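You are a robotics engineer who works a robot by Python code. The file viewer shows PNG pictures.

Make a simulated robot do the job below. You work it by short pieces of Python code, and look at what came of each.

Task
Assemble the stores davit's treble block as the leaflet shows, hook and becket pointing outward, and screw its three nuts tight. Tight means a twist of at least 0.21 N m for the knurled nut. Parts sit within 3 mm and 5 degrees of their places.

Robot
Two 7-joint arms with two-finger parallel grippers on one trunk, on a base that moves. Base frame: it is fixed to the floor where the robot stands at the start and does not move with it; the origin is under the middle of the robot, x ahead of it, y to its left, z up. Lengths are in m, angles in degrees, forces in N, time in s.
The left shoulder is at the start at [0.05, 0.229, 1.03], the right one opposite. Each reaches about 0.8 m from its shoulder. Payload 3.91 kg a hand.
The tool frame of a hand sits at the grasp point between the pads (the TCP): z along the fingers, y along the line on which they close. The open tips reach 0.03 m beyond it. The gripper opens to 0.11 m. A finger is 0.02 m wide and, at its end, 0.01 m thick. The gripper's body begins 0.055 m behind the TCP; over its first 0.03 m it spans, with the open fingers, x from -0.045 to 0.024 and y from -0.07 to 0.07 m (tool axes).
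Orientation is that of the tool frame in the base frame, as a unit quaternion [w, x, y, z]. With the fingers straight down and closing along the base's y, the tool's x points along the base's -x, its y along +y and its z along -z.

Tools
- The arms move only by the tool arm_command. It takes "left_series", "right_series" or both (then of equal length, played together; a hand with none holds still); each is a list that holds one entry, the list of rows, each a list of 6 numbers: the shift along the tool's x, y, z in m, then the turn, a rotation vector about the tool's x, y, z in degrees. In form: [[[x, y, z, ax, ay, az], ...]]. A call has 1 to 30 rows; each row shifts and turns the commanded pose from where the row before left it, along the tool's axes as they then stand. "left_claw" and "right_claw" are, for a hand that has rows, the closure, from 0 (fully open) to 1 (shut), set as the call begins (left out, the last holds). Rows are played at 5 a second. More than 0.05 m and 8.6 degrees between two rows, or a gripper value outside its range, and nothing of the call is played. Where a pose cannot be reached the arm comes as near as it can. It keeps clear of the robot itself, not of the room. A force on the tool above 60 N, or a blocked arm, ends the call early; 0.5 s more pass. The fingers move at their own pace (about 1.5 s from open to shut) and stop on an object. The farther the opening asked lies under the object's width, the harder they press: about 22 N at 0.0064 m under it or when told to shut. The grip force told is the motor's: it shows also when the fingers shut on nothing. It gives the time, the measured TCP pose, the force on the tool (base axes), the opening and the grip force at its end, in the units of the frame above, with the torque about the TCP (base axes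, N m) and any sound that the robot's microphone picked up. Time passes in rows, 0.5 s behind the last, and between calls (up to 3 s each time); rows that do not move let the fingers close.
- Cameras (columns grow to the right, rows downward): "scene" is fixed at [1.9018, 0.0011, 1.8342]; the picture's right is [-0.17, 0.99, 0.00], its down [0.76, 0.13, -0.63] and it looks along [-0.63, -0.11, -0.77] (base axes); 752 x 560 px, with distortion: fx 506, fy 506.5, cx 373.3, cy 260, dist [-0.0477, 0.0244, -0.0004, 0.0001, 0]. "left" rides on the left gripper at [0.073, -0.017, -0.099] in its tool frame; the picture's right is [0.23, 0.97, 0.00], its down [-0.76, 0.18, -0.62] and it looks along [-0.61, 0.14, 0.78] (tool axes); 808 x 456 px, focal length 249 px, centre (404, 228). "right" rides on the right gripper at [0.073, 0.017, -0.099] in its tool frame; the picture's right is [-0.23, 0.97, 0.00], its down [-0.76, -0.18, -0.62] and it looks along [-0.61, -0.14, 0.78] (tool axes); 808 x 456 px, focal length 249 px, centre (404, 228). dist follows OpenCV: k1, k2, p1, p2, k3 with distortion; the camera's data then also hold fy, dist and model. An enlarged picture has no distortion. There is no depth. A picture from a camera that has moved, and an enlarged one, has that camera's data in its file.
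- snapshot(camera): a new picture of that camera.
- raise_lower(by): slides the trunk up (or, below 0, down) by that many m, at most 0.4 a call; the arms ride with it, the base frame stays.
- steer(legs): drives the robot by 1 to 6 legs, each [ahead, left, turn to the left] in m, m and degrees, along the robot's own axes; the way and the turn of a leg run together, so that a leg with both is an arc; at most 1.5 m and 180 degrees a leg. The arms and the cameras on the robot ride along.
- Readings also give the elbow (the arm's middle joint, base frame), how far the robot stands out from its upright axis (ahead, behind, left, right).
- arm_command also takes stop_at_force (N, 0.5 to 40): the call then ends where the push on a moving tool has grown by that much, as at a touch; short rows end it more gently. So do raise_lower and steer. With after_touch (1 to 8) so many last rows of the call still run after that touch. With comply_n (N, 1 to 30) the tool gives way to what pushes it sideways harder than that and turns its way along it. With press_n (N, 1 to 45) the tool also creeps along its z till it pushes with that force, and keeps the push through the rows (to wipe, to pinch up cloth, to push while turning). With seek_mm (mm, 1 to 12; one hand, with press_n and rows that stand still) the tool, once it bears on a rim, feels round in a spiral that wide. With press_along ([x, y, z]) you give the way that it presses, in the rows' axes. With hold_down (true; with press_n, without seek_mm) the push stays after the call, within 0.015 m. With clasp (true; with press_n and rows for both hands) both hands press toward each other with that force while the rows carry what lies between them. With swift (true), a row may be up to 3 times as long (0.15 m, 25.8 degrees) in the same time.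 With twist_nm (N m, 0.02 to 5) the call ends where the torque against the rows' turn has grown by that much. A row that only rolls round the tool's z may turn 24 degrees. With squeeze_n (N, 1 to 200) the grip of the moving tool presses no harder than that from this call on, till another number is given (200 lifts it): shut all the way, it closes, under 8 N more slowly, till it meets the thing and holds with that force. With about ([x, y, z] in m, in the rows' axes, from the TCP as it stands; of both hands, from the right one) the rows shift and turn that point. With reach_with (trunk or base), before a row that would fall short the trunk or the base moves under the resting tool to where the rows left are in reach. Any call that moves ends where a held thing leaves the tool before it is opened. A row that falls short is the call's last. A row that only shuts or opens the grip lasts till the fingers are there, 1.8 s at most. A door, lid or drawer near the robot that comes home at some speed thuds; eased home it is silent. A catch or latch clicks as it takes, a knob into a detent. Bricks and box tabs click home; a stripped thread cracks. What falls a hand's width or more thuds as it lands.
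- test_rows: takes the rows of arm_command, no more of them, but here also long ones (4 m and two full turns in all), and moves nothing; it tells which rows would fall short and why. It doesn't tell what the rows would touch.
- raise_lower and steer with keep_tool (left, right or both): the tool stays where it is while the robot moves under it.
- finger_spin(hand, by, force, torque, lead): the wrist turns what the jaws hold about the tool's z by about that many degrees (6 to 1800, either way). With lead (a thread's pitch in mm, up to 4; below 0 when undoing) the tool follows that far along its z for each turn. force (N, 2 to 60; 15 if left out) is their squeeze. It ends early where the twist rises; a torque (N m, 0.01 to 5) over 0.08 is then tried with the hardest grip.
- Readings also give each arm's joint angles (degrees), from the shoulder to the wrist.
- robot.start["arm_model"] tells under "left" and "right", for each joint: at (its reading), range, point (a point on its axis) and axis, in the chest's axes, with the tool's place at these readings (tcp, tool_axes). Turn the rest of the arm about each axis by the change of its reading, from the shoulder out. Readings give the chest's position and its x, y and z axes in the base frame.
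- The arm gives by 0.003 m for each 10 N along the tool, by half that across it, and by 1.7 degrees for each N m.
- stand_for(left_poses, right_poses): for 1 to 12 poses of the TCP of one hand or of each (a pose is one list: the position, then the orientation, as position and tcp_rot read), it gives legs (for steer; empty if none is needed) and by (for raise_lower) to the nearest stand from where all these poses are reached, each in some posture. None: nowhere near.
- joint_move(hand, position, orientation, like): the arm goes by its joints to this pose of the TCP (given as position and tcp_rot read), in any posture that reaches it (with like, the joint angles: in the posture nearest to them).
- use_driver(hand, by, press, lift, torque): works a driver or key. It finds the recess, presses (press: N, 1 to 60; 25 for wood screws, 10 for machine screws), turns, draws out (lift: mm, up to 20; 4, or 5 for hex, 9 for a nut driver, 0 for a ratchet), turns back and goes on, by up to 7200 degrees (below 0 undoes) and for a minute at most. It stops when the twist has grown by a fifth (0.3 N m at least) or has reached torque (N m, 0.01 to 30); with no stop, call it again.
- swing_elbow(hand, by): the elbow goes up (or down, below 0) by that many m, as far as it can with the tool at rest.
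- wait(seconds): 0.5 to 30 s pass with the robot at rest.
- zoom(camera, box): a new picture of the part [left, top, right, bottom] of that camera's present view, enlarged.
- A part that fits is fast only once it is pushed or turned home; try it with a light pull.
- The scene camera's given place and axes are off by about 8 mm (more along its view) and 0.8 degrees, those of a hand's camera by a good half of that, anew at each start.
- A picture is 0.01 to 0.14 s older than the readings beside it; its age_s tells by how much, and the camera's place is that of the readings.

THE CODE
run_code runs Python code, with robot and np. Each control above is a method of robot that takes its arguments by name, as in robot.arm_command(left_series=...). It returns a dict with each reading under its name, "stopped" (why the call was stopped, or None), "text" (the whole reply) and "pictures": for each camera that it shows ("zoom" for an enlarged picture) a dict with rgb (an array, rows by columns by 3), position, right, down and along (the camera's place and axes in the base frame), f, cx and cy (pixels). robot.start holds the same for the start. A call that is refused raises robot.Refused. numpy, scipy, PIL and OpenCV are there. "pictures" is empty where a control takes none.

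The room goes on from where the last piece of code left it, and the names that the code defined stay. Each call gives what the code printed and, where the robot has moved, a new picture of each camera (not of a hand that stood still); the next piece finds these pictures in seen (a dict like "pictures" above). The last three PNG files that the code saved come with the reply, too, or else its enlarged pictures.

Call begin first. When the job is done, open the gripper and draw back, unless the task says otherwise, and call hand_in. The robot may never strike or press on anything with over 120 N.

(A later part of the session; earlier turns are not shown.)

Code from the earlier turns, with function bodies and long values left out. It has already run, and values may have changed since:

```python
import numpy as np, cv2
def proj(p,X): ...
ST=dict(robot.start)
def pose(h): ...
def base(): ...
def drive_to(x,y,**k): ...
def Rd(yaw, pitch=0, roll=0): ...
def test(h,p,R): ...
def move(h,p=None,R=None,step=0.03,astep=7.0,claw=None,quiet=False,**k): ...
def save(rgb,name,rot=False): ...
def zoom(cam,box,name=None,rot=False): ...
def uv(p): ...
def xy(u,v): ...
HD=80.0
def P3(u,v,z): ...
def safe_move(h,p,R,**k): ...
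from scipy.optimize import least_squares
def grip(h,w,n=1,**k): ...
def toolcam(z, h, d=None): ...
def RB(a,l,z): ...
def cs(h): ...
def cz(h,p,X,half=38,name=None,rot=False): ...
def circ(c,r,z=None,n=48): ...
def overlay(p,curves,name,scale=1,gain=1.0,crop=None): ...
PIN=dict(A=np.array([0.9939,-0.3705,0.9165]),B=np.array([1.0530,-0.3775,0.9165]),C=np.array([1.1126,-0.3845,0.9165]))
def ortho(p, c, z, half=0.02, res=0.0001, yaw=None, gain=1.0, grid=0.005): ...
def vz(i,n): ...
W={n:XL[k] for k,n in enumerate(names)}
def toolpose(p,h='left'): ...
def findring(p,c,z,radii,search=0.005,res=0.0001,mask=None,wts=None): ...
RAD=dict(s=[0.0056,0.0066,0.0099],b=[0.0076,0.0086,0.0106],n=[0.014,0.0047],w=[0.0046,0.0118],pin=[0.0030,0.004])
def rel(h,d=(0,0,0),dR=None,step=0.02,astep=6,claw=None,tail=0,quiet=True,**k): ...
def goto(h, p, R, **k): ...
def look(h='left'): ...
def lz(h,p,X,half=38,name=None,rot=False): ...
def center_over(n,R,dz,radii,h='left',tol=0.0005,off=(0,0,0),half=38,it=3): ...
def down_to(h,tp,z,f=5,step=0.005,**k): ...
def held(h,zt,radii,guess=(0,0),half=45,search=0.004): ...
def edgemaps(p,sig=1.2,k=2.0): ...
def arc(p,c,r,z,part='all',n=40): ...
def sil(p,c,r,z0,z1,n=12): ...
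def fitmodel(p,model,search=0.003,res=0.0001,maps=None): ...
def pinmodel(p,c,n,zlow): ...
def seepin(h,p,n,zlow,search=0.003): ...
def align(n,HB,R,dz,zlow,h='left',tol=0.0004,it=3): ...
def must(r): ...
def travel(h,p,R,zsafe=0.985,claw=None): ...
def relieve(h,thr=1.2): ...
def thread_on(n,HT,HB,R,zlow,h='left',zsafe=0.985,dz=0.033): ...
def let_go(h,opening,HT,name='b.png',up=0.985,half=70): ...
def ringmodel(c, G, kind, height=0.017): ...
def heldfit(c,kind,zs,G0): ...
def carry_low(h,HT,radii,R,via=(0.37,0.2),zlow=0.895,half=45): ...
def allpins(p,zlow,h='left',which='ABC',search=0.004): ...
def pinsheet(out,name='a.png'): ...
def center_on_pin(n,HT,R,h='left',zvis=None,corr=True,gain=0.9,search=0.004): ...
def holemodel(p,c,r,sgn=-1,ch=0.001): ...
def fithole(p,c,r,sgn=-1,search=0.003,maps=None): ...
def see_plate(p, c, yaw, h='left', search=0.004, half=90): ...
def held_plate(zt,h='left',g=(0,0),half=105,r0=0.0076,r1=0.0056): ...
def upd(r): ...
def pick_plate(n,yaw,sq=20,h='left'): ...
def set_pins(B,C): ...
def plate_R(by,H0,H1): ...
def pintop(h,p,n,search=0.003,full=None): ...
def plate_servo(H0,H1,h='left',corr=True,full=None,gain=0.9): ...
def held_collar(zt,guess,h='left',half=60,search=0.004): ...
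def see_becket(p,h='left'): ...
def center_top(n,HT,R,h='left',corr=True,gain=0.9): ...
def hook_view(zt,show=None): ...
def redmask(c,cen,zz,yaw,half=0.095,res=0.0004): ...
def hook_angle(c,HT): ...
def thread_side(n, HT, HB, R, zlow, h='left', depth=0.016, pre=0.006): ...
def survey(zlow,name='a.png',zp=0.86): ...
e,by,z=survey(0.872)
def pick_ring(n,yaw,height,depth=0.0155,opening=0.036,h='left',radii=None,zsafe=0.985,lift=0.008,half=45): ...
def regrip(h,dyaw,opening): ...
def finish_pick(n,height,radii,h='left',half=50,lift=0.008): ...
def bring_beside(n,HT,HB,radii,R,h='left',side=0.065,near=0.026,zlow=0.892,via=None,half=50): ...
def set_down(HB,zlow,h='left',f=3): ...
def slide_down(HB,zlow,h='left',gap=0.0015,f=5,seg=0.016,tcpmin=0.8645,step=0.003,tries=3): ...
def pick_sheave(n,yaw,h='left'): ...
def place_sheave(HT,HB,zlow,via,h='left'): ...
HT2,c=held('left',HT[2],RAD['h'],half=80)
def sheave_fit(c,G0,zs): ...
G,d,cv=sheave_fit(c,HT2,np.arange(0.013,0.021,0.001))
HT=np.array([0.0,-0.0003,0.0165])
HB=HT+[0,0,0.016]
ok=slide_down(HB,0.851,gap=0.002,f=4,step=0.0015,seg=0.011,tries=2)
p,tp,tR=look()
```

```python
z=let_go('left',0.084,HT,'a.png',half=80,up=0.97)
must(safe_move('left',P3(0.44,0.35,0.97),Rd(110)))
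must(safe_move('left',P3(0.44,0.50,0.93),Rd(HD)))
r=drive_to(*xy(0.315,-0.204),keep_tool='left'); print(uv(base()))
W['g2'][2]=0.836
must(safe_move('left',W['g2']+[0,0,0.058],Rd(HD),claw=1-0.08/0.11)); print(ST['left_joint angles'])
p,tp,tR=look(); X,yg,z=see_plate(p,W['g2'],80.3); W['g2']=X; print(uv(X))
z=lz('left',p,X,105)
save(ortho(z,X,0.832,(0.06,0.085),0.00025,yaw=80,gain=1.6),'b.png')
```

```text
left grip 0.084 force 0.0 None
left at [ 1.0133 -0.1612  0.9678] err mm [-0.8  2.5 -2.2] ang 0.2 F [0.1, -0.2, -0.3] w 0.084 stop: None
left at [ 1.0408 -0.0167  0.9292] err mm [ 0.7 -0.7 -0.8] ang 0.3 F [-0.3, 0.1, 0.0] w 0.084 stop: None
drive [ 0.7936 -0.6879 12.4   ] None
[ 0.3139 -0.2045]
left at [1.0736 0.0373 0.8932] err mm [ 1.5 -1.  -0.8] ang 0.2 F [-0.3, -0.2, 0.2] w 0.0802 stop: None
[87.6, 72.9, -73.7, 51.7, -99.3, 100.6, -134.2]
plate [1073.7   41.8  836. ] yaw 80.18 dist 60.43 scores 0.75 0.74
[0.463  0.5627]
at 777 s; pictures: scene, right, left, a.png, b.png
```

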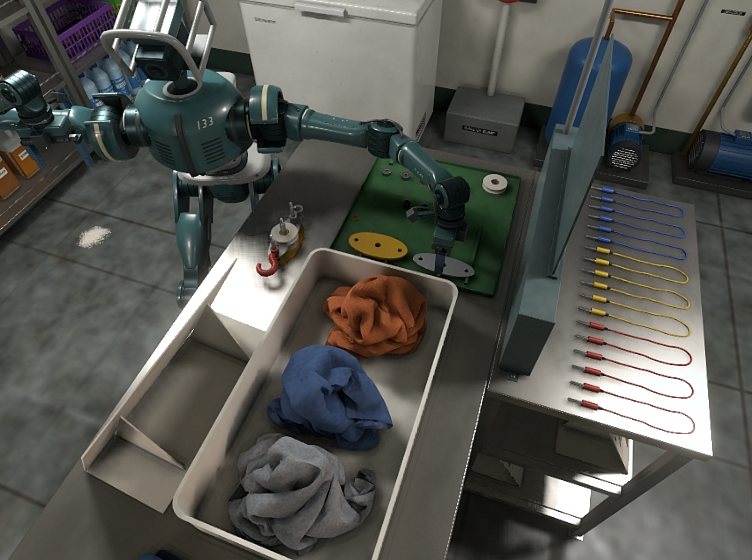

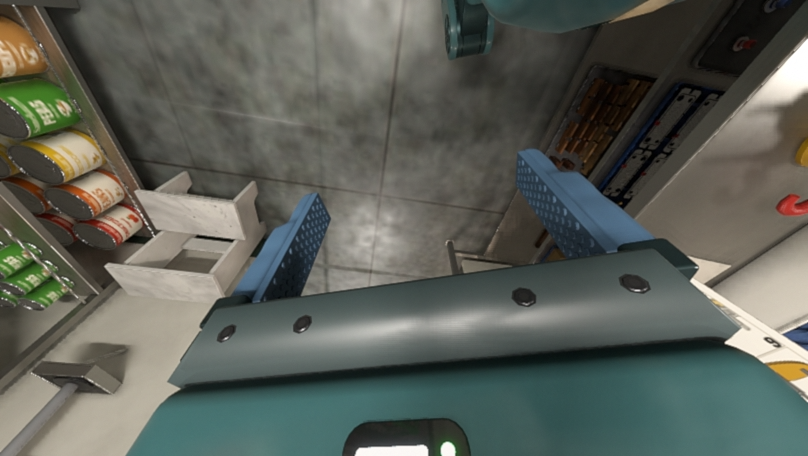

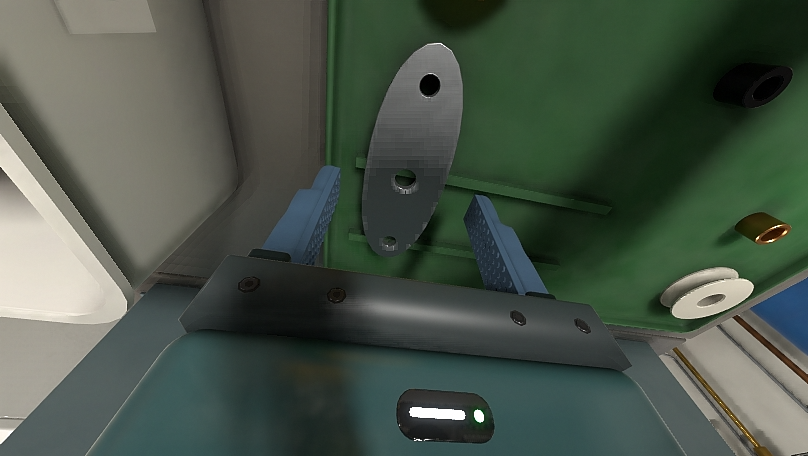

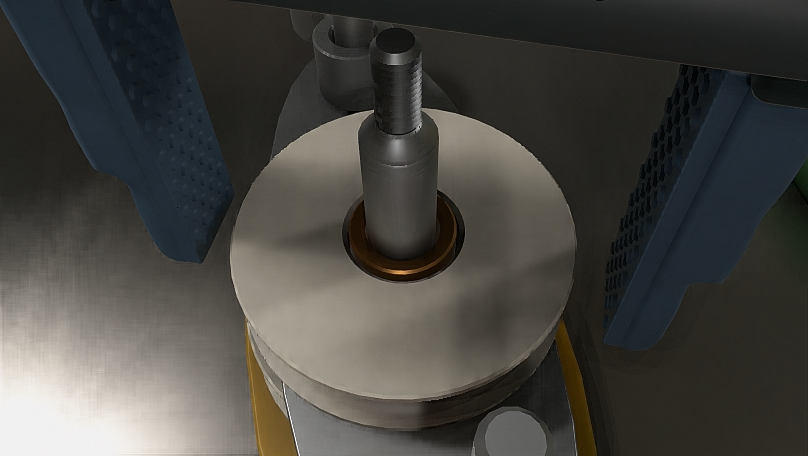

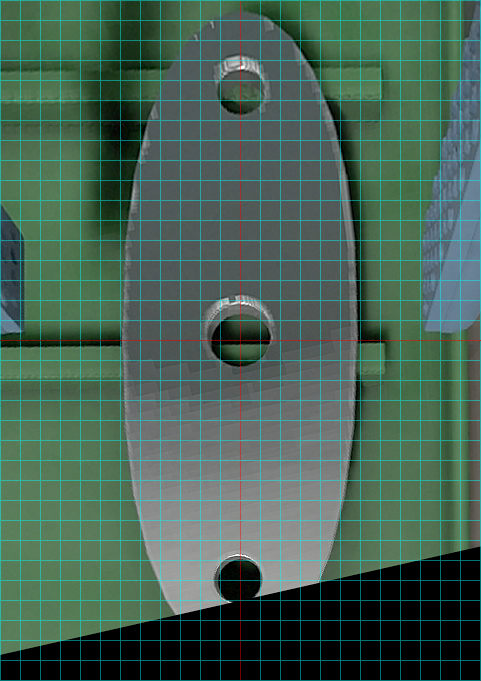

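```python
fw=np.array([np.cos(np.radians(yg)),np.sin(np.radians(yg)),0]); R=Rd(yg)
grip('left',0.071)
must(rel('left',X+fw*0.0135+[0,0,0.036]-tp,R*tR.inv(),step=0.005,stop_at_force=4))
p,tp,tR=look(); X,yg,z=see_plate(p,W['g2'],yg); d=X+fw*0.0135-tp; print(d*1000)
must(rel('left',(d[0],d[1],0)))
must(down_to('left',tp,0.857,f=3,step=0.0015))
grip('left',0.0,n=5)
must(rel('left',fw*0.02+[0,0,0.0008],step=0.004,stop_at_force=6,quiet=False))
must(rel('left',[0,0,-0.0006]))
grip('left',0.071)
must(rel('left',[0,0,0.02],step=0.005))
must(rel('left',-fw*0.0135))
W['g2']=X+fw*0.02
p,tp,tR=look(); X,yg,z=see_plate(p,W['g2'],yg); W['g2']=X
z=lz('left',p,X,105); save(ortho(z,X,0.832,(0.06,0.06),0.00025,yaw=80,gain=1.6),'b.png'); print(ST['left_joint angles'])
```

```text
left grip 0.071 force 0.1 None
plate [1073.9   41.2  836. ] yaw 80.04 dist 60.33 scores 0.76 0.52
[  1.9049  -0.2459 -34.4967]
left at [1.0764, 0.0551, 0.8588] F [-0.1, -0.5, 0.0] None w 0.071 stop: None
left grip 0.0575 force 21.8 None
left at [1.0799, 0.075, 0.8606] F [-0.3, -0.2, 0.8] None w 0.0575 stop: None
left grip 0.0715 force 0.0 None
plate [1077.3   61.1  836. ] yaw 79.61 dist 59.78 scores 0.73 0.69
[87.8, 67.9, -74.3, 39.2, -101.2, 97.9, -141.6]
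at 791 s; pictures: scene, left, b.png
```

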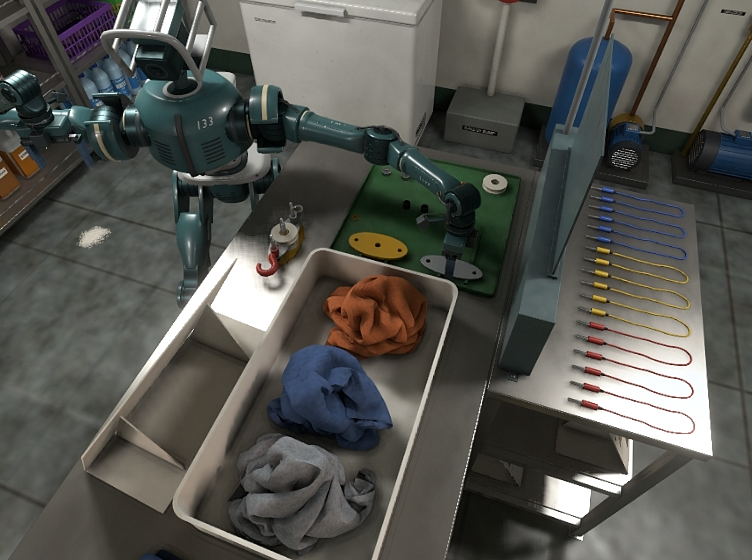

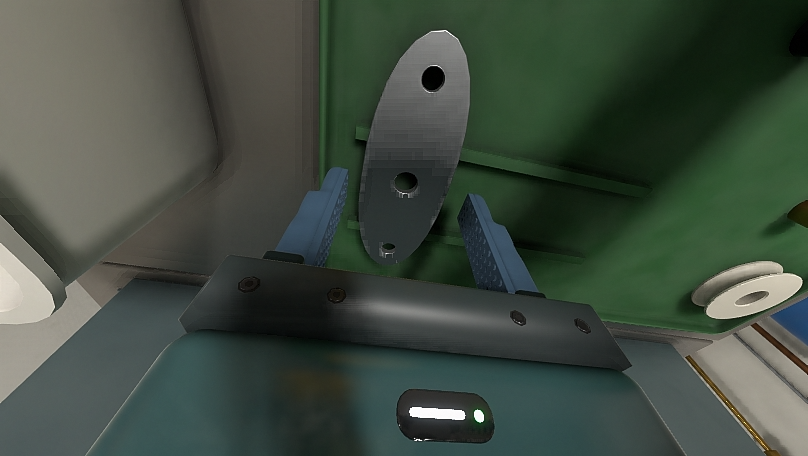

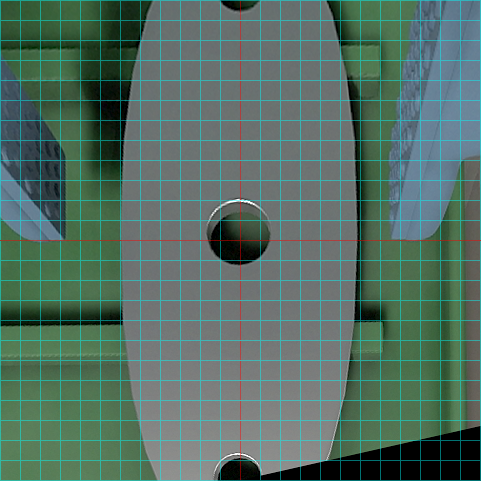

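```python
def pick_plate(n,yaw,h='left',dzs=(0.045,0.03),zg=0.8555,r0=0.0076,r1=0.0056):
    for dz in dzs:
        p,tp,tR=look(h); X,yaw,z=see_plate(p,W[n],yaw,h,half=100); W[n]=X; R=Rd(yaw)
        must(rel(h,X+[0,0,dz]-tp,R*tR.inv(),step=0.005,stop_at_force=4))
    p,tp,tR=look(h); X,yaw,z=see_plate(p,W[n],yaw,h,half=105); d=X-tp; print('off',d*1000)
    must(rel(h,(d[0],d[1],0),Rd(yaw)*tR.inv()))
    r=down_to(h,tp,zg,f=3,step=0.0015)
    if pose(h)[0][2]>0.859: raise Exception('not down')
    if r['stopped']: rel(h,(0,0,0.0008))
    grip(h,0.0,n=6)
    p,tp0,tR0=look(h); zt=tp0[2]-W[n][2]
    held_plate(zt,h)
    must(rel(h,(0,0,0.008),step=0.004)); upd(robot.wait(seconds=1.5)); print('weight',np.array(ST[h+'_mean force']),ST[h+'_grip_width'])
    return held_plate(zt,h)
H0,H1,im=pick_plate('g2',yg,dzs=(0.03,)); zt=H0[2]
must(rel('left',(0,0,0.026),step=0.01))
must(safe_move('left',P3(0.40,0.43,0.89),Rd(110),step=0.015,astep=4))
must(safe_move('left',P3(0.42,0.27,0.89),Rd(172),step=0.015,astep=4))
H0b,H1b,im=held_plate(zt); save(im,'b.png')
if np.linalg.norm(H0b-H0)>0.001 or np.linalg.norm(H1b-H1)>0.001: raise Exception('moved')
must(rel('left',(0,0,0.075),step=0.01))
vB=uv(PIN['B'])
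must(safe_move('left',P3(vB[0]-0.01,vB[1]+0.085,0.965),Rd(172),step=0.012))
p,tp,tR=look(); out=allpins(p,0.872,which='BC'); pinsheet(out); print(ST['left_joint angles'])
```

```text
plate [1077.4   61.1  836. ] yaw 79.69 dist 59.88 scores 0.76 0.72
plate [1078.1   60.3  836. ] yaw 79.54 dist 59.72 scores 0.81 0.77
off [ -0.5736   0.8559 -29.6283]
left at [1.0798, 0.0605, 0.8563] F [0.4, 0.8, -0.3] None w 0.0715 stop: None
left grip 0.0574 force 22.3 None
held plate [-0.4 -0.  20. ] [59.7 -0.1 20. ] dist 60.10 ang -0.10 scores 0.80 0.75
weight [-0.09  0.12 -2.69] 0.0574
held plate [-0.5  0.1 20. ] [60. -0. 20.] dist 60.50 ang -0.09 scores 0.78 0.75
left at [ 0.9893 -0.08    0.8893] err mm [ 0.7 -2.  -0.7] ang 0.4 F [0.5, 0.5, -2.5] w 0.0574 stop: None
left at [ 0.9805 -0.2384  0.8913] err mm [-0.   0.6  1.3] ang 0.1 F [-0.5, -0.1, -2.2] w 0.0574 stop: None
held plate [-0.2  0.4 20. ] [59.8 -0.2 20. ] dist 60.00 ang -0.57 scores 0.60 0.72
left at [ 1.0581 -0.2946  0.9644] err mm [ 0.3 -0.4 -0.6] ang 0.3 F [0.7, -0.2, -2.9] w 0.0576 stop: None
B (np.float64(527.0), np.float64(199.0)) [-0.5  0.2  0. ] score 0.55
C (np.float64(581.0), np.float64(113.0)) [1.1 0.  0. ] score 0.62
[84.5, 75.2, -59.4, 122.3, -77.1, 112.0, 29.5]
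at 814 s; pictures: scene, left, b.png, a.png
```

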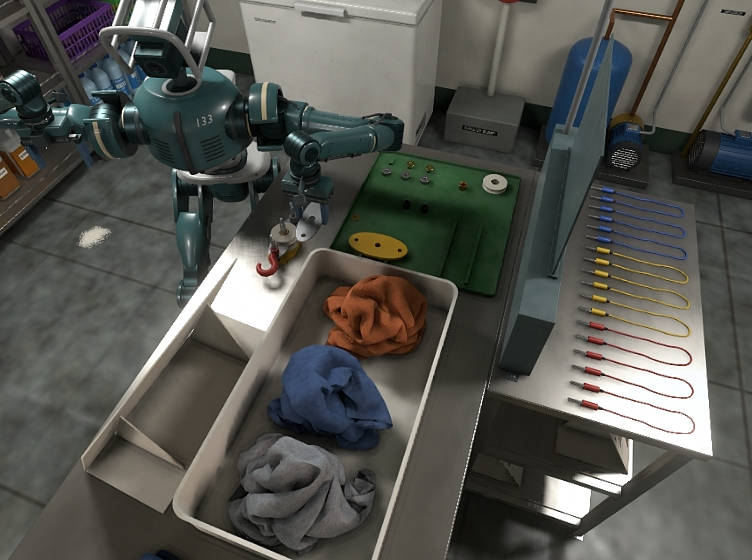

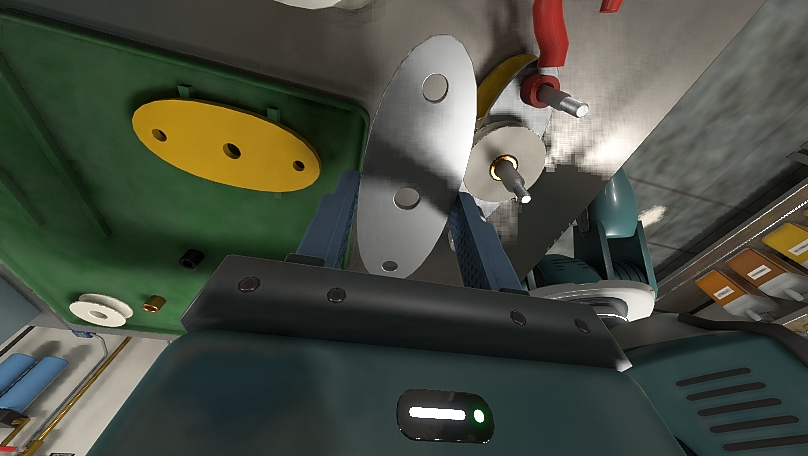

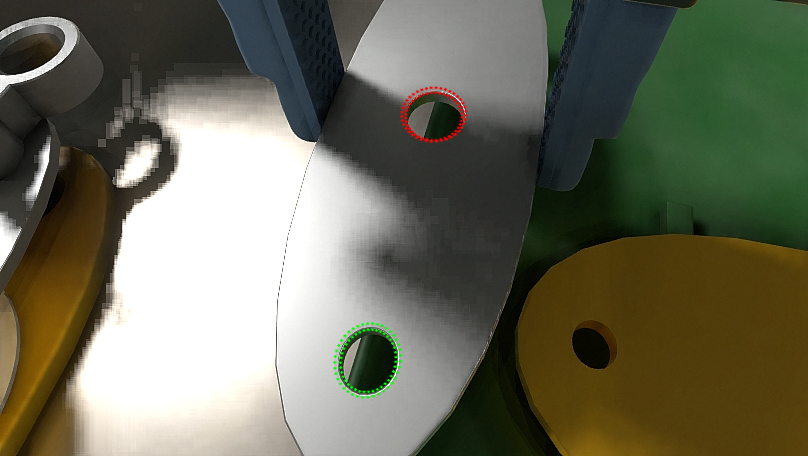

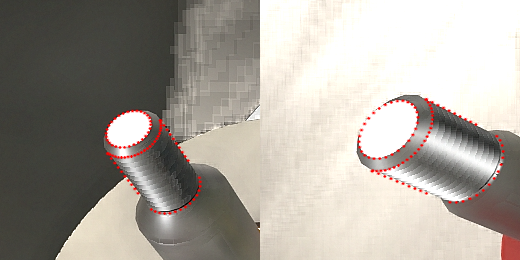

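```python
by=set_pins(out['B'][0],out['C'][0]); e=(PIN['C']-PIN['B'])/0.06
def plate_pose(zt,h='left',r0=0.0076,r1=0.0056,ch=0.0005):
    p,tp,tR=look(h); z=lz(h,p,tp+tR.apply([0.012,0,zt]),130); c=toolcam(z,h); mp=edgemaps(c); o=np.array(c['position'])
    obs=[]
    for x,r in ((0.06,r1),(0,r0),(-0.06,r1)):
        d,s,Xm=fitmodel(c,[arc(c,[x,0,zt],r+ch,zt,'all',60)],0.006 if x>=0 else 0.009,0.0002,mp); obs.append(np.array([x,0,zt])+d); print('hole',(obs[-1]*1000).round(1),round(s,2),end='; ')
    px=[proj(c,X) for X in obs]
    def pts(q): 
        a=np.array([np.cos(q[4])*np.cos(q[3]),np.cos(q[4])*np.sin(q[3]),np.sin(q[4])]); return [q[:3]+a*k for k in (0.06,0,-0.06)]
    r=least_squares(lambda q:np.concatenate([proj(c,X)-u for X,u in zip(pts(q),px)]),[0,0,zt,0,0],x_scale=1e-3)
    print('\nplate centre',(r.x[:3]*1000).round(1),'yaw %.2f droop(near end down) %.2f'%tuple(np.degrees(r.x[3:])),'res',np.abs(r.fun).max().round(2))
    P=pts(r.x); return P[1],P[0],overlay(c,[circ(X,r_+ch) for X,r_ in zip(P,(r1,r0,r1))],None,1,1.3)[::-1,::-1]
H0n,H1n,im=plate_pose(0.023); save(im,'a.png')
```

```text
base yaw -8.11 BC 59.91 [ 1.0523 -0.3794  0.9165]
hole [60.2 -1.  23. ] 0.83; hole [ 1.  -0.8 23. ] 0.64; hole [-56.4   0.4  23. ] 0.84; 
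plate centre [ 0.4 -0.3 23.9] yaw -0.91 droop(near end down) -1.95 res 0.95
at 814 s; pictures: scene, a.png
```

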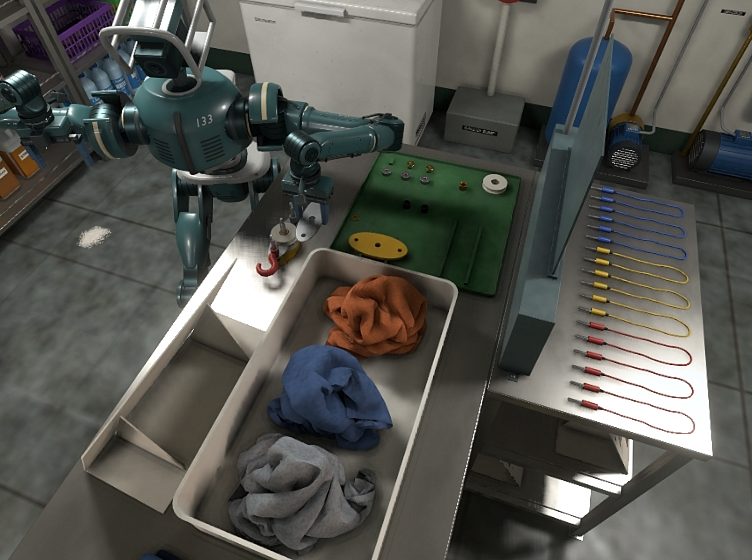

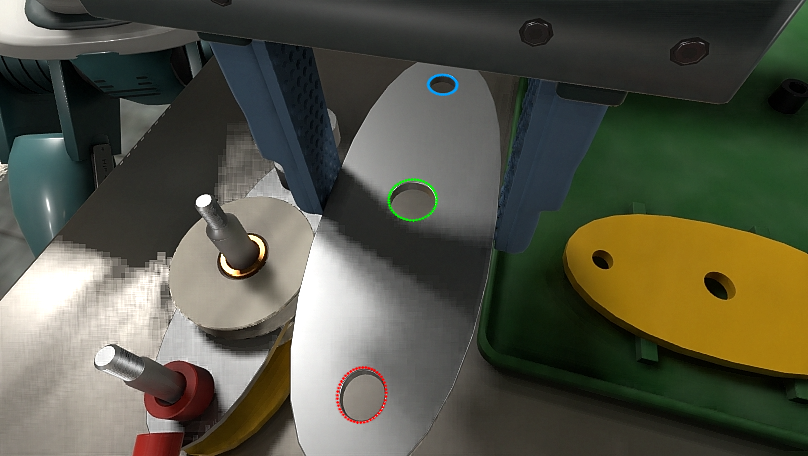

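```python
H0,H1=H0n,H1n
R=plate_R(by,H0,H1)
p,tp,tR=look(); tgt=PIN['B']-R.apply(H0); d=tgt-tp; print(d*1000)
must(rel('left',(d[0],d[1],0),R*tR.inv(),step=0.006))
H0n,H1n,im=plate_pose(0.024)
if np.linalg.norm(H0n-H0)>0.0015: raise Exception('moved')
must(goto('left',tgt+[0,0,0.0095],R,step=0.004,stop_at_force=3))
tp,tR,out=plate_servo(H0,H1)
tp,tR,out=plate_servo(H0,H1)
must(rel('left',(0,0,PIN['B'][2]-0.008-(tp+tR.apply(H0))[2]),step=0.002,stop_at_force=3,quiet=False))
tp,tR,out=plate_servo(H0,H1); pinsheet(out)
```

```text
[ -7.5472 -86.1123 -23.7752]
hole [60. -1. 24.] 0.84; hole [ 0.8 -0.  24. ] 0.77; hole [-57.6   0.6  24. ] 0.88; 
plate centre [-0.1  0.1 25.4] yaw -0.93 droop(near end down) -0.79 res 0.36
Traceback (most recent call last):
  File "code105", line 7, in <module>
    if np.linalg.norm(H0n-H0)>0.0015: raise Exception('moved')
                                      ^^^^^^^^^^^^^^^^^^^^^^^^
Exception: moved
at 819 s; pictures: scene, left, 1471_zoom.png
```

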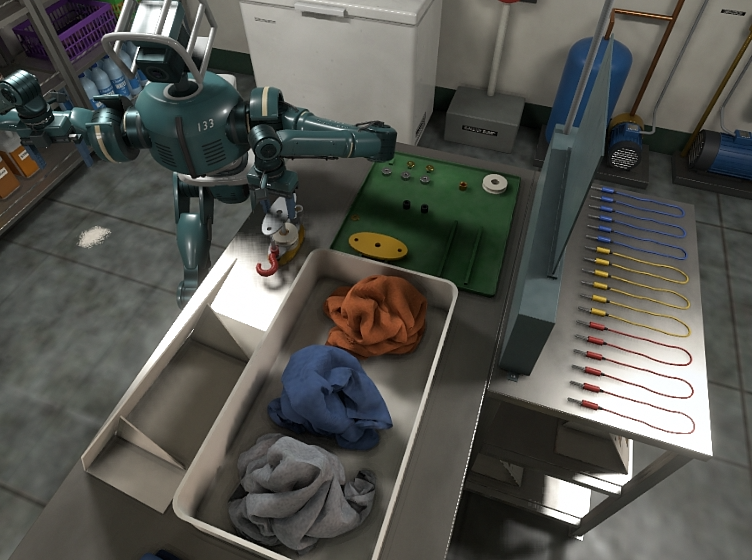

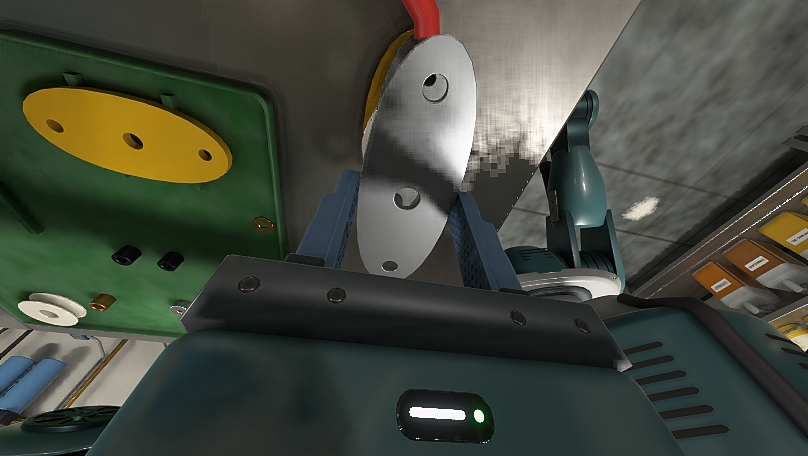

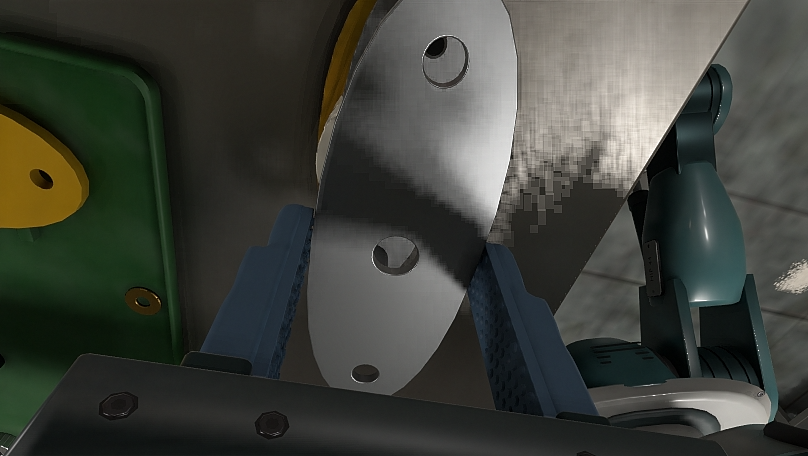

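```python
H0,H1=H0n,H1n
R=plate_R(by,H0,H1); tgt=PIN['B']-R.apply(H0)
must(goto('left',tgt+[0,0,0.009],R,step=0.004,stop_at_force=3))
tp,tR,out=plate_servo(H0,H1)
tp,tR,out=plate_servo(H0,H1)
must(rel('left',(0,0,PIN['B'][2]-0.008-(tp+tR.apply(H0))[2]),step=0.002,stop_at_force=3,quiet=False))
tp,tR,out=plate_servo(H0,H1); pinsheet(out)
HB=H0+[0,0,0.004]
ok=slide_down(HB,0.869,gap=0.002,seg=0.012,tcpmin=0.8985,f=4,step=0.002,tries=2)
p,tp,tR=look(); print(ok,tp,tp+tR.apply(HB),ST['left_mean force'])
zs=zoom('scene',[250,200,330,280],'b.png')
```

```text
dB [ 0.17 -1.59 -7.59] dC [-0.29 -1.46 -8.28] yaw 0.06 tilt [-0.03 -0.12 -0.  ] scores 0.71 0.63 [0.07, -0.38, -2.47]
base yaw -8.27 BC 59.52 [ 1.0531 -0.379   0.9165]
dB [-0.48  1.23 -8.21] dC [-0.88  1.28 -8.89] yaw -0.00 tilt [ 0.02 -0.14  0.  ] scores 0.72 0.76 [0.03, -0.16, -2.52]
base yaw -8.23 BC 59.59 [ 1.052  -0.3792  0.9165]
left at [1.0507, -0.3778, 0.9348] F [0.7, 0.2, -2.0] None w 0.0576 stop: None
dB [ 1.42 -0.62  6.99] dC [ 1.42 -0.65  5.66] yaw -0.02 tilt [0.41 0.42 0.  ] scores 0.65 0.79 [-0.03, -0.31, -2.59]
base yaw -8.14 BC 59.99 [ 1.0521 -0.3791  0.9165]
  z 0.8927 [0.16, 1.72, -2.24] 0.0576
relieve [-0.25  2.44  0.  ] [-0.045   0.4392  0.    ]
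  z 0.8824 [0.27, -0.96, -2.88] 0.0576
  z 0.8703 [-0.25, 0.32, -1.76] 0.0576
True [ 1.0522 -0.3791  0.8994] [ 1.052  -0.3791  0.8699] [-0.33, -0.28, -1.02]
at 834 s; pictures: scene, left, a.png, b.png
```

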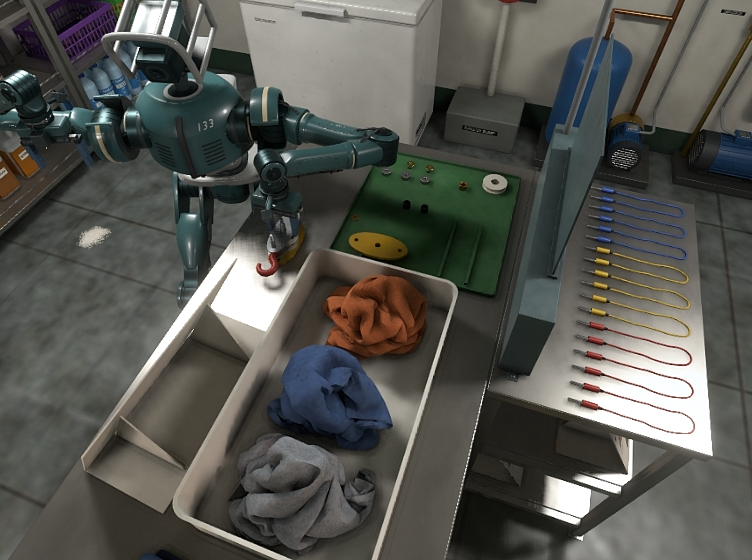

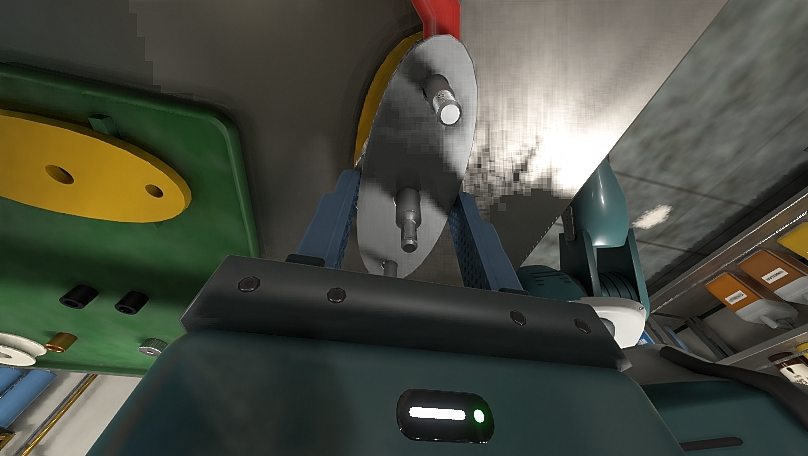

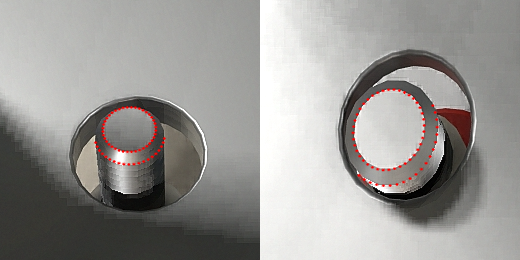

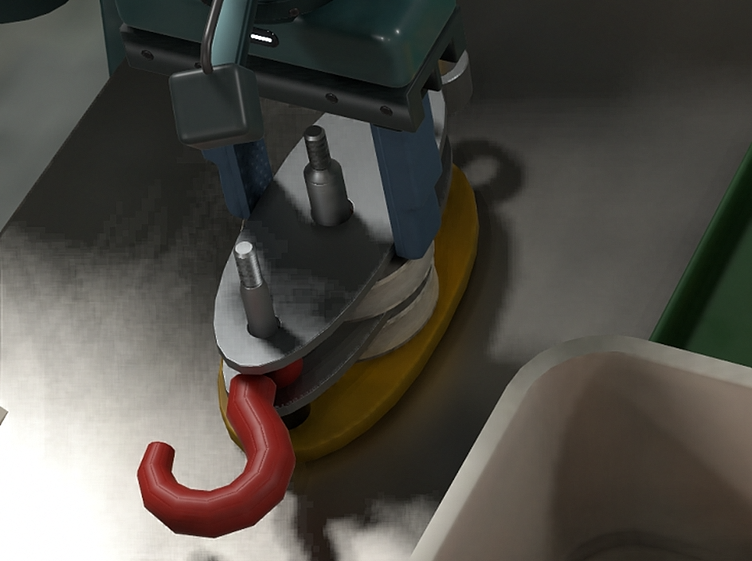

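```python
grip('left',0.075)
must(rel('left',(0,0,0.07),step=0.015,stop_at_force=8))
zs=zoom('scene',[250,200,330,280],'b.png')
must(safe_move('left',P3(0.42,0.33,0.965),Rd(140)))
must(safe_move('left',P3(0.22,0.50,0.93),Rd(HD+36)))
r=drive_to(*xy(0.255,-0.204),keep_tool='left'); print(uv(base()),base()[2])
for n in 'ABC':
    print(n,test('left',PIN[n]+[0,0.03,0.045],Rd(by+90))[:200])
W['b3'][2]=0.8415
HT,HB,im=pick_ring('b3',HD+36,0.018,zsafe=0.92); save(im,'a.png')
```

```text
left grip 0.0745 force 0.0 None
left at [ 0.989  -0.1774  0.9657] err mm [-1.9  2.5  0.7] ang 0.5 F [0.4, -0.6, -0.5] w 0.0745 stop: None
left at [0.8233 0.0179 0.9271] err mm [-0.2 -4.3 -2.9] ang 0.3 F [0.3, -0.3, 0.3] w 0.0745 stop: None
drive [ 0.7389 -0.6757 11.9   ] None
[ 0.2579 -0.202 ] 11.9
A every row is in reach
B every row is in reach
C every row is in reach
b3 [767.8156  76.6007 841.5   ] score 0.70 d [-0.2 -2.8 -9.1] ang 0.31
b3 [768.4156  75.4007 841.5   ] score 0.70 d [ 0.9 -0.2 -0.6] ang 0.54
b3 [768.0156  76.3007 841.5   ] score 0.64 d [-0.4 -0.9 -0. ] ang 0.32
left at [0.7669, 0.0769, 0.8562] F [-0.3, -0.7, 1.0] None w 0.0356 stop: None
left grip 0.0206 force 22.4 None
held [ 1.1  -0.4  14.76] score 0.50
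held [ 1.1  -0.4  14.76] score 0.48
width 0.0206
at 858 s; pictures: scene, right, left, b.png, a.png
```

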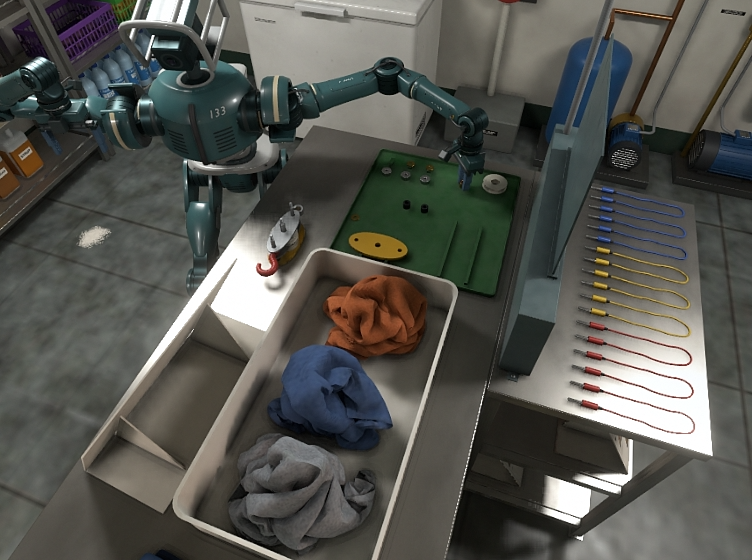

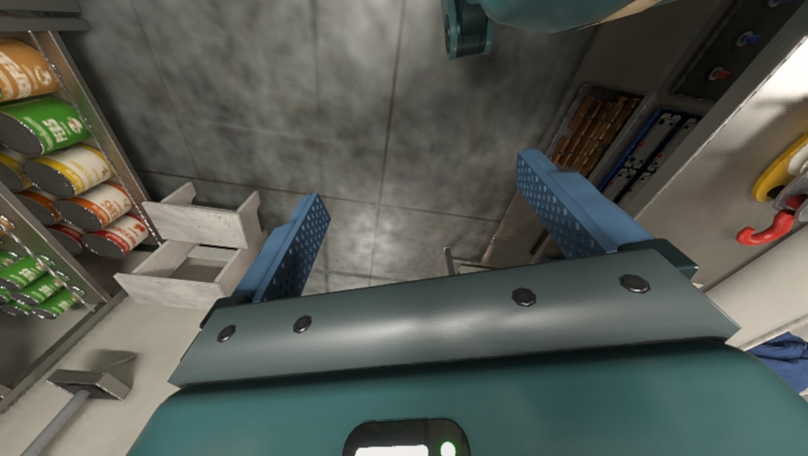

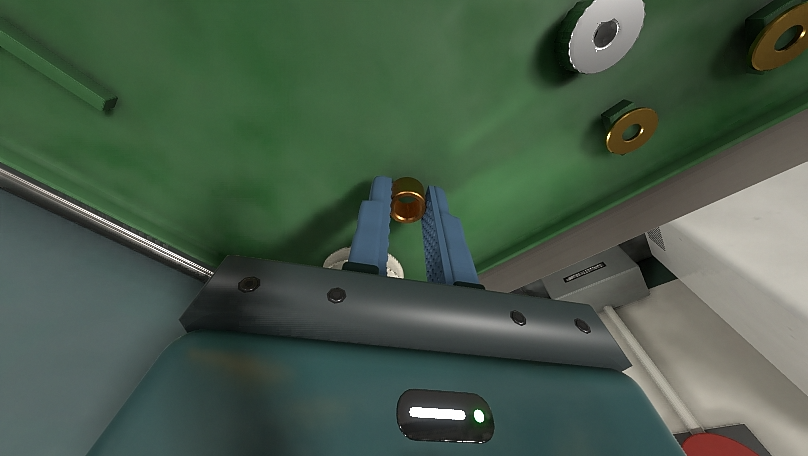

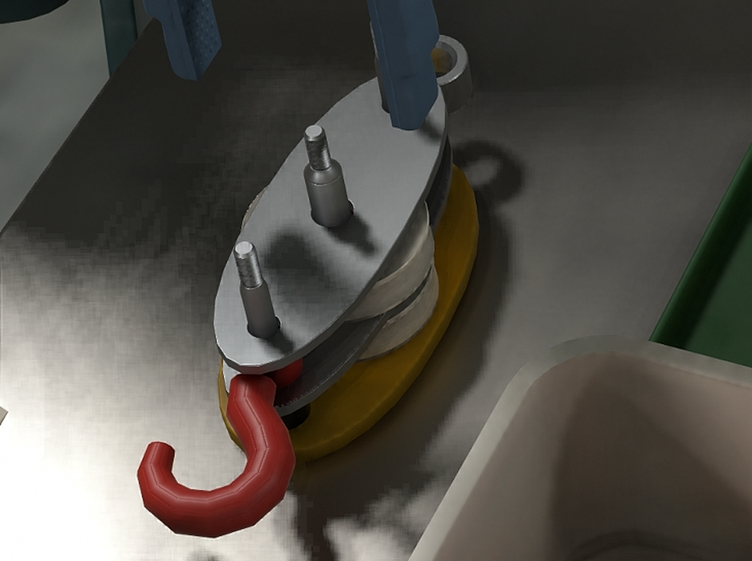

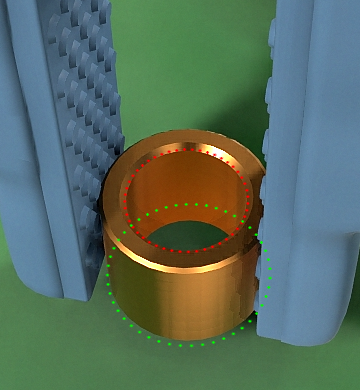

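```python
must(rel('left',(0,0,-0.0085),step=0.002))
w=regrip('left',-11,0.031)
HT,HB=finish_pick('b3',0.018,RAD['b'])
def slow(h,p,R,step=0.007,astep=2.5):
    return must(move(h,p,R,step=step,astep=astep,quiet=True))
def bring_beside(n,HT,HB,radii,R,h='left',side=0.065,near=0.026,zlow=0.892,via=None,half=50):
    nv=np.array([-e[1],e[0],0])
    def chk(tag):
        H2,c=held(h,HT[2],radii,guess=HT[:2],half=half); print('  ',tag,'width',ST[h+'_grip_width'])
        if np.linalg.norm(H2-HT)>0.0009: raise Exception('moved in the fingers')
    p0,_=pose(h)
    if p0[2]<zlow: must(rel(h,(0,0,zlow-p0[2]),step=0.007))
    for q,Rq in (via or []): slow(h,q,Rq)
    q=PIN[n]+nv*side; slow(h,[q[0],q[1],zlow],R); chk('beside')
    q=PIN[n]+nv*near-R.apply(HB)+[0,0,0.011]
    must(rel(h,(0,0,q[2]-pose(h)[0][2]),step=0.007))
    slow(h,q,R,step=0.005); chk('over')
R=Rd(by+90)
bring_beside('B',HT,HB,RAD['b'],R,side=0.07,via=[(P3(0.36,0.40,0.892),Rd(100))])
tp,tR,im=thread_side('B',HT,HB,R,0.89,depth=0.017); save(im,'a.png')
if slide_down(HB,0.873,gap=0.002,seg=0.012,step=0.002):
    set_down(HB,0.873); let_go('left',0.034,HT,up=0.965)
```

```text
left grip 0.0309 force 0.1 None
left grip 0.0211 force 21.8 None
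held [ 0.3  -0.5  14.39] score 0.55
held [ 0.3  -0.5  14.39] score 0.55
held [ 0.3  -0.3  14.39] score 0.56
   beside width 0.0211
held [ 0.4  -0.4  14.39] score 0.62
   over width 0.0211
B [ 0.3 -0.1  0. ] score 0.57
cross [ -2.3588 -27.8798  -5.2953]
left at [1.051, -0.3792, 0.9309] F [-0.2, -0.6, 0.2] None w 0.0211 stop: None
pin - bore [ 0.48 -0.32  0.36] score 0.70 ang [-0.07  0.01  0.2 ] [-0.2, -0.02, -0.1]
  z 0.8895 [-2.09, -3.6, 1.76] 0.0211
relieve [-2.07 -4.    0.  ] [-0.3726 -0.72    0.    ]
  z 0.8740 [-0.35, 0.43, 1.83] 0.0211
left at [1.0528, -0.3805, 0.9065] F [-0.1, -0.3, 0.8] None w 0.0211 stop: stopped in row 5 (left hand): the force on the tool changed by as much as was asked; the commanded pose now lies on the row's line, as far along as the tool got
seat [ 1.0529 -0.3818  0.8758] expected 0.873 [0.42, -0.21, 0.47]
left grip 0.034 force 0.0 None
at 906 s; pictures: scene, left, a.png, b.png
```

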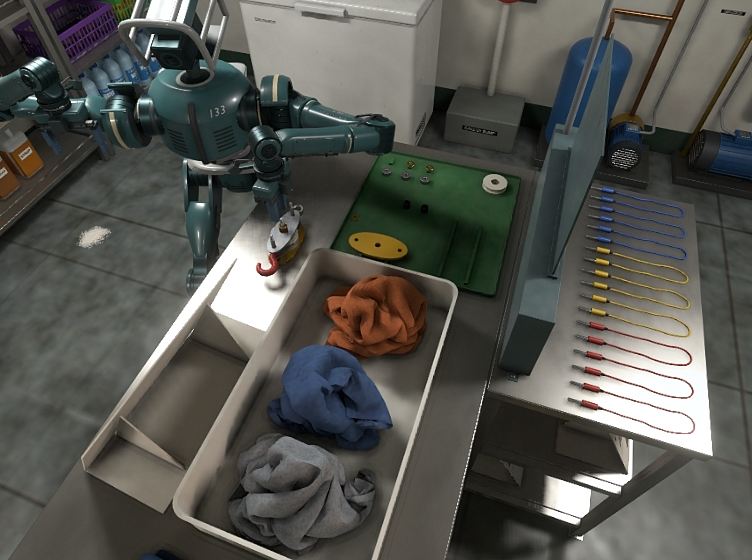

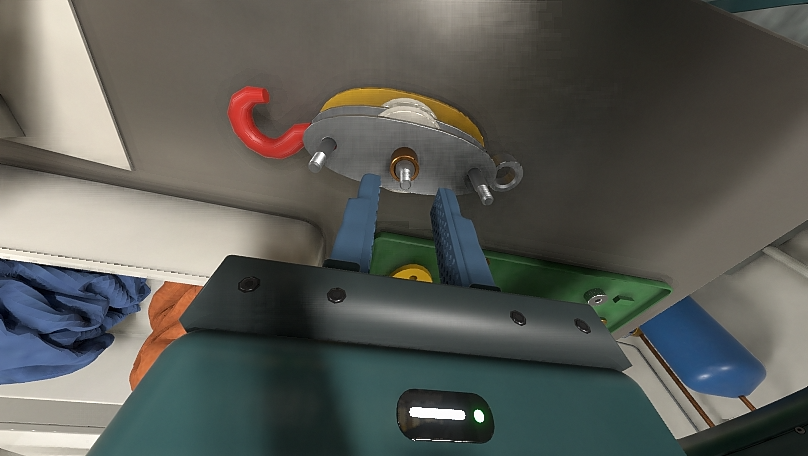

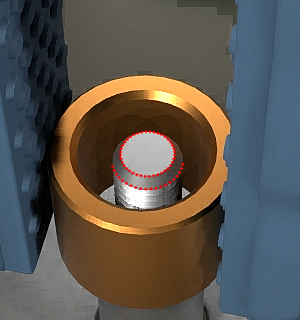

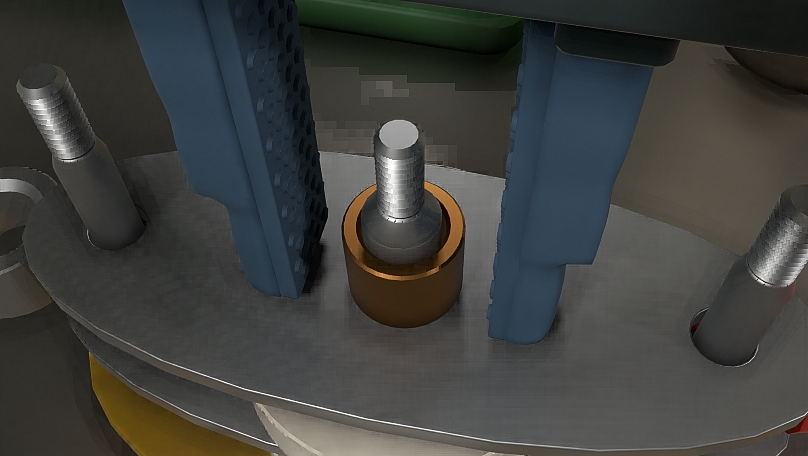

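```python
W['s3'][2]=W['s4'][2]=0.8415
must(safe_move('left',P3(0.42,0.30,0.965),Rd(HD+22.5)))
HT,HB,im=pick_ring('s3',HD+22.5,0.018,zsafe=0.93); save(im,'c.png')
R=Rd(by+90)
bring_beside('A',HT,HB,RAD['s'],R,side=0.07,via=[(P3(0.38,0.32,0.892),Rd(90))])
tp,tR,im=thread_side('A',HT,HB,R,0.89,depth=0.017); save(im,'a.png')
if slide_down(HB,0.874,gap=0.002,seg=0.012,step=0.002):
    set_down(HB,0.874); let_go('left',0.034,HT,up=0.965)
```

```text
left at [ 0.9842 -0.2106  0.9672] err mm [-1.5 -1.1  2.2] ang 0.2 F [0.1, 0.2, 0.8] w 0.034 stop: None
s3 [867.5281 -77.686  841.5   ] score 0.51 d [ 0.  -1.6 -9.1] ang 0.34
s3 [868.3281 -77.386  841.5   ] score 0.50 d [-1.3  1.9 -1.1] ang 0.39
s3 [867.8281 -78.186  841.5   ] score 0.50 d [-0.6 -0.8 -1.9] ang 0.41
left at [0.8707, -0.0762, 0.8567] F [-0.5, 0.2, -0.7] None w 0.0357 stop: None
left grip 0.019 force 22.5 None
held [ 1.2  -0.2  14.95] score 0.32
held [ 1.1  -0.2  14.95] score 0.36
width 0.019
held [ 1.2  -0.4  14.95] score 0.35
   beside width 0.019
held [ 1.1  -0.4  14.95] score 0.41
   over width 0.019
A [0.7 0.  0. ] score 0.68
cross [ -3.8077 -25.2704  -5.1838]
left at [0.9943, -0.3694, 0.9327] F [-0.4, -0.1, -0.3] None w 0.019 stop: None
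pin - bore [-0.25 -0.15 -1.11] score 0.85 ang [0.15 0.14 0.05] [-0.22, 0.07, -0.27]
  z 0.8878 [-0.01, -3.11, 0.07] 0.019
relieve [-0.64 -2.58  0.  ] [-0.1152 -0.4644  0.    ]
  z 0.8768 [-0.04, -0.35, -0.2] 0.019
left at [0.9934, -0.369, 0.9065] F [-0.2, -0.7, 0.7] None w 0.019 stop: stopped in row 4 (left hand): the force on the tool changed by as much as was asked; the commanded pose now lies on the row's line, as far along as the tool got
seat [ 0.9937 -0.3711  0.8742] expected 0.874 [-0.14, 0.08, 0.37]
left grip 0.0338 force 0.1 None
at 955 s; pictures: scene, left, c.png, a.png, b.png
```

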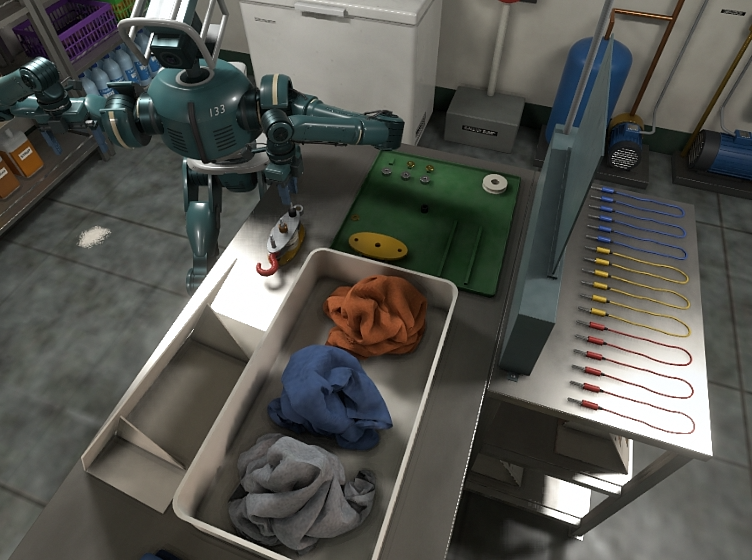

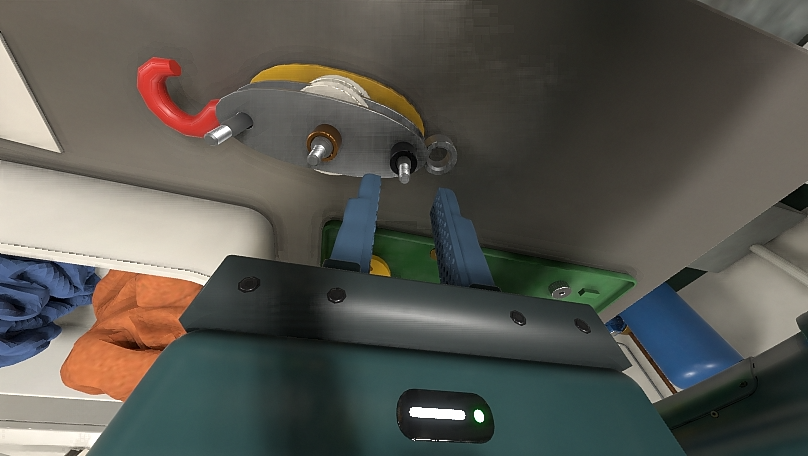

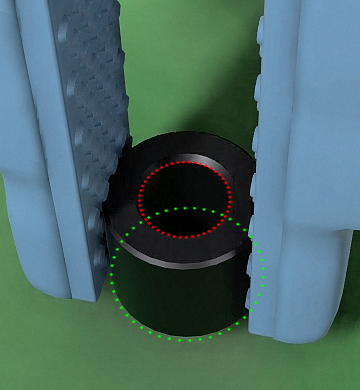

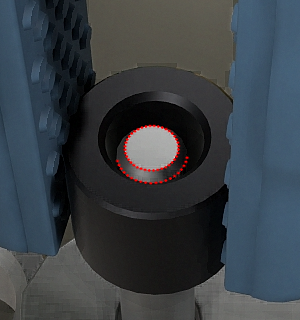

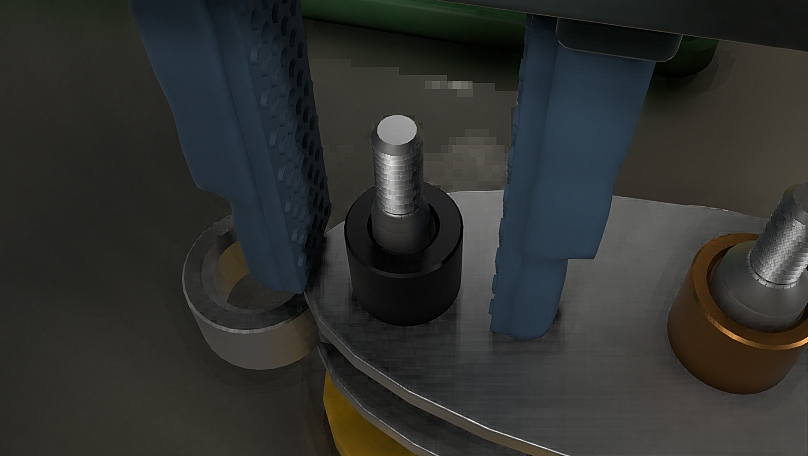

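```python
must(safe_move('left',P3(0.40,0.30,0.965),Rd(HD+22.5)))
HT,HB,im=pick_ring('s4',HD+22.5,0.018,zsafe=0.93); save(im,'c.png')
R=Rd(by+90)
bring_beside('C',HT,HB,RAD['s'],R,side=0.058,via=[(P3(0.38,0.32,0.892),Rd(90)),(P3(0.49,0.212,0.892),R)])
tp,tR,im=thread_side('C',HT,HB,R,0.89,depth=0.017); save(im,'a.png')
if slide_down(HB,0.874,gap=0.002,seg=0.012,step=0.002):
    set_down(HB,0.874); let_go('left',0.034,HT,up=0.965)
```

```text
left at [ 0.9642 -0.2033  0.9613] err mm [-1.8  2.7 -3.7] ang 0.4 F [0.6, -0.1, 0.1] w 0.0338 stop: None
s4 [877.4872 -26.291  841.5   ] score 0.52 d [  0.3  -1.2 -10.9] ang 0.46
s4 [877.2872 -25.691  841.5   ] score 0.48 d [-0.1 -0.5  0.4] ang 0.52
s4 [876.8872 -25.891  841.5   ] score 0.47 d [-0.6 -0.5 -0. ] ang 0.48
left at [0.8767, -0.0254, 0.858] F [-0.6, -0.8, -0.2] None w 0.0358 stop: None
left grip 0.0188 force 21.9 None
held [-0.2   0.   16.68] score 0.36
held [-0.3   0.   16.68] score 0.32
width 0.0188
held [-0.5   0.1  16.68] score 0.42
   beside width 0.0188
held [-0.5   0.1  16.68] score 0.42
   over width 0.0188
C [0.2 0.4 0. ] score 0.58
cross [ -3.7116 -27.4059  -6.411 ]
left at [1.1124, -0.387, 0.9352] F [-0.5, -1.7, -0.6] None w 0.0188 stop: None
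pin - bore [-0.88 -0.55 -2.35] score 0.73 ang [ 0.1  -0.05  0.14] [-0.15, 0.45, -0.07]
  z 0.8872 [0.29, 0.06, -0.61] 0.0188
  z 0.8766 [0.37, 0.89, 0.06] 0.0188
left at [1.1125, -0.3894, 0.9075] F [-0.6, 0.4, 0.4] None w 0.0188 stop: stopped in row 6 (left hand): the force on the tool changed by as much as was asked; the commanded pose now lies on the row's line, as far along as the tool got
seat [ 1.1124 -0.3892  0.873 ] expected 0.874 [-0.03, 0.1, 0.5]
left grip 0.0336 force 0.0 None
at 1008 s; pictures: scene, left, c.png, a.png, b.png
```

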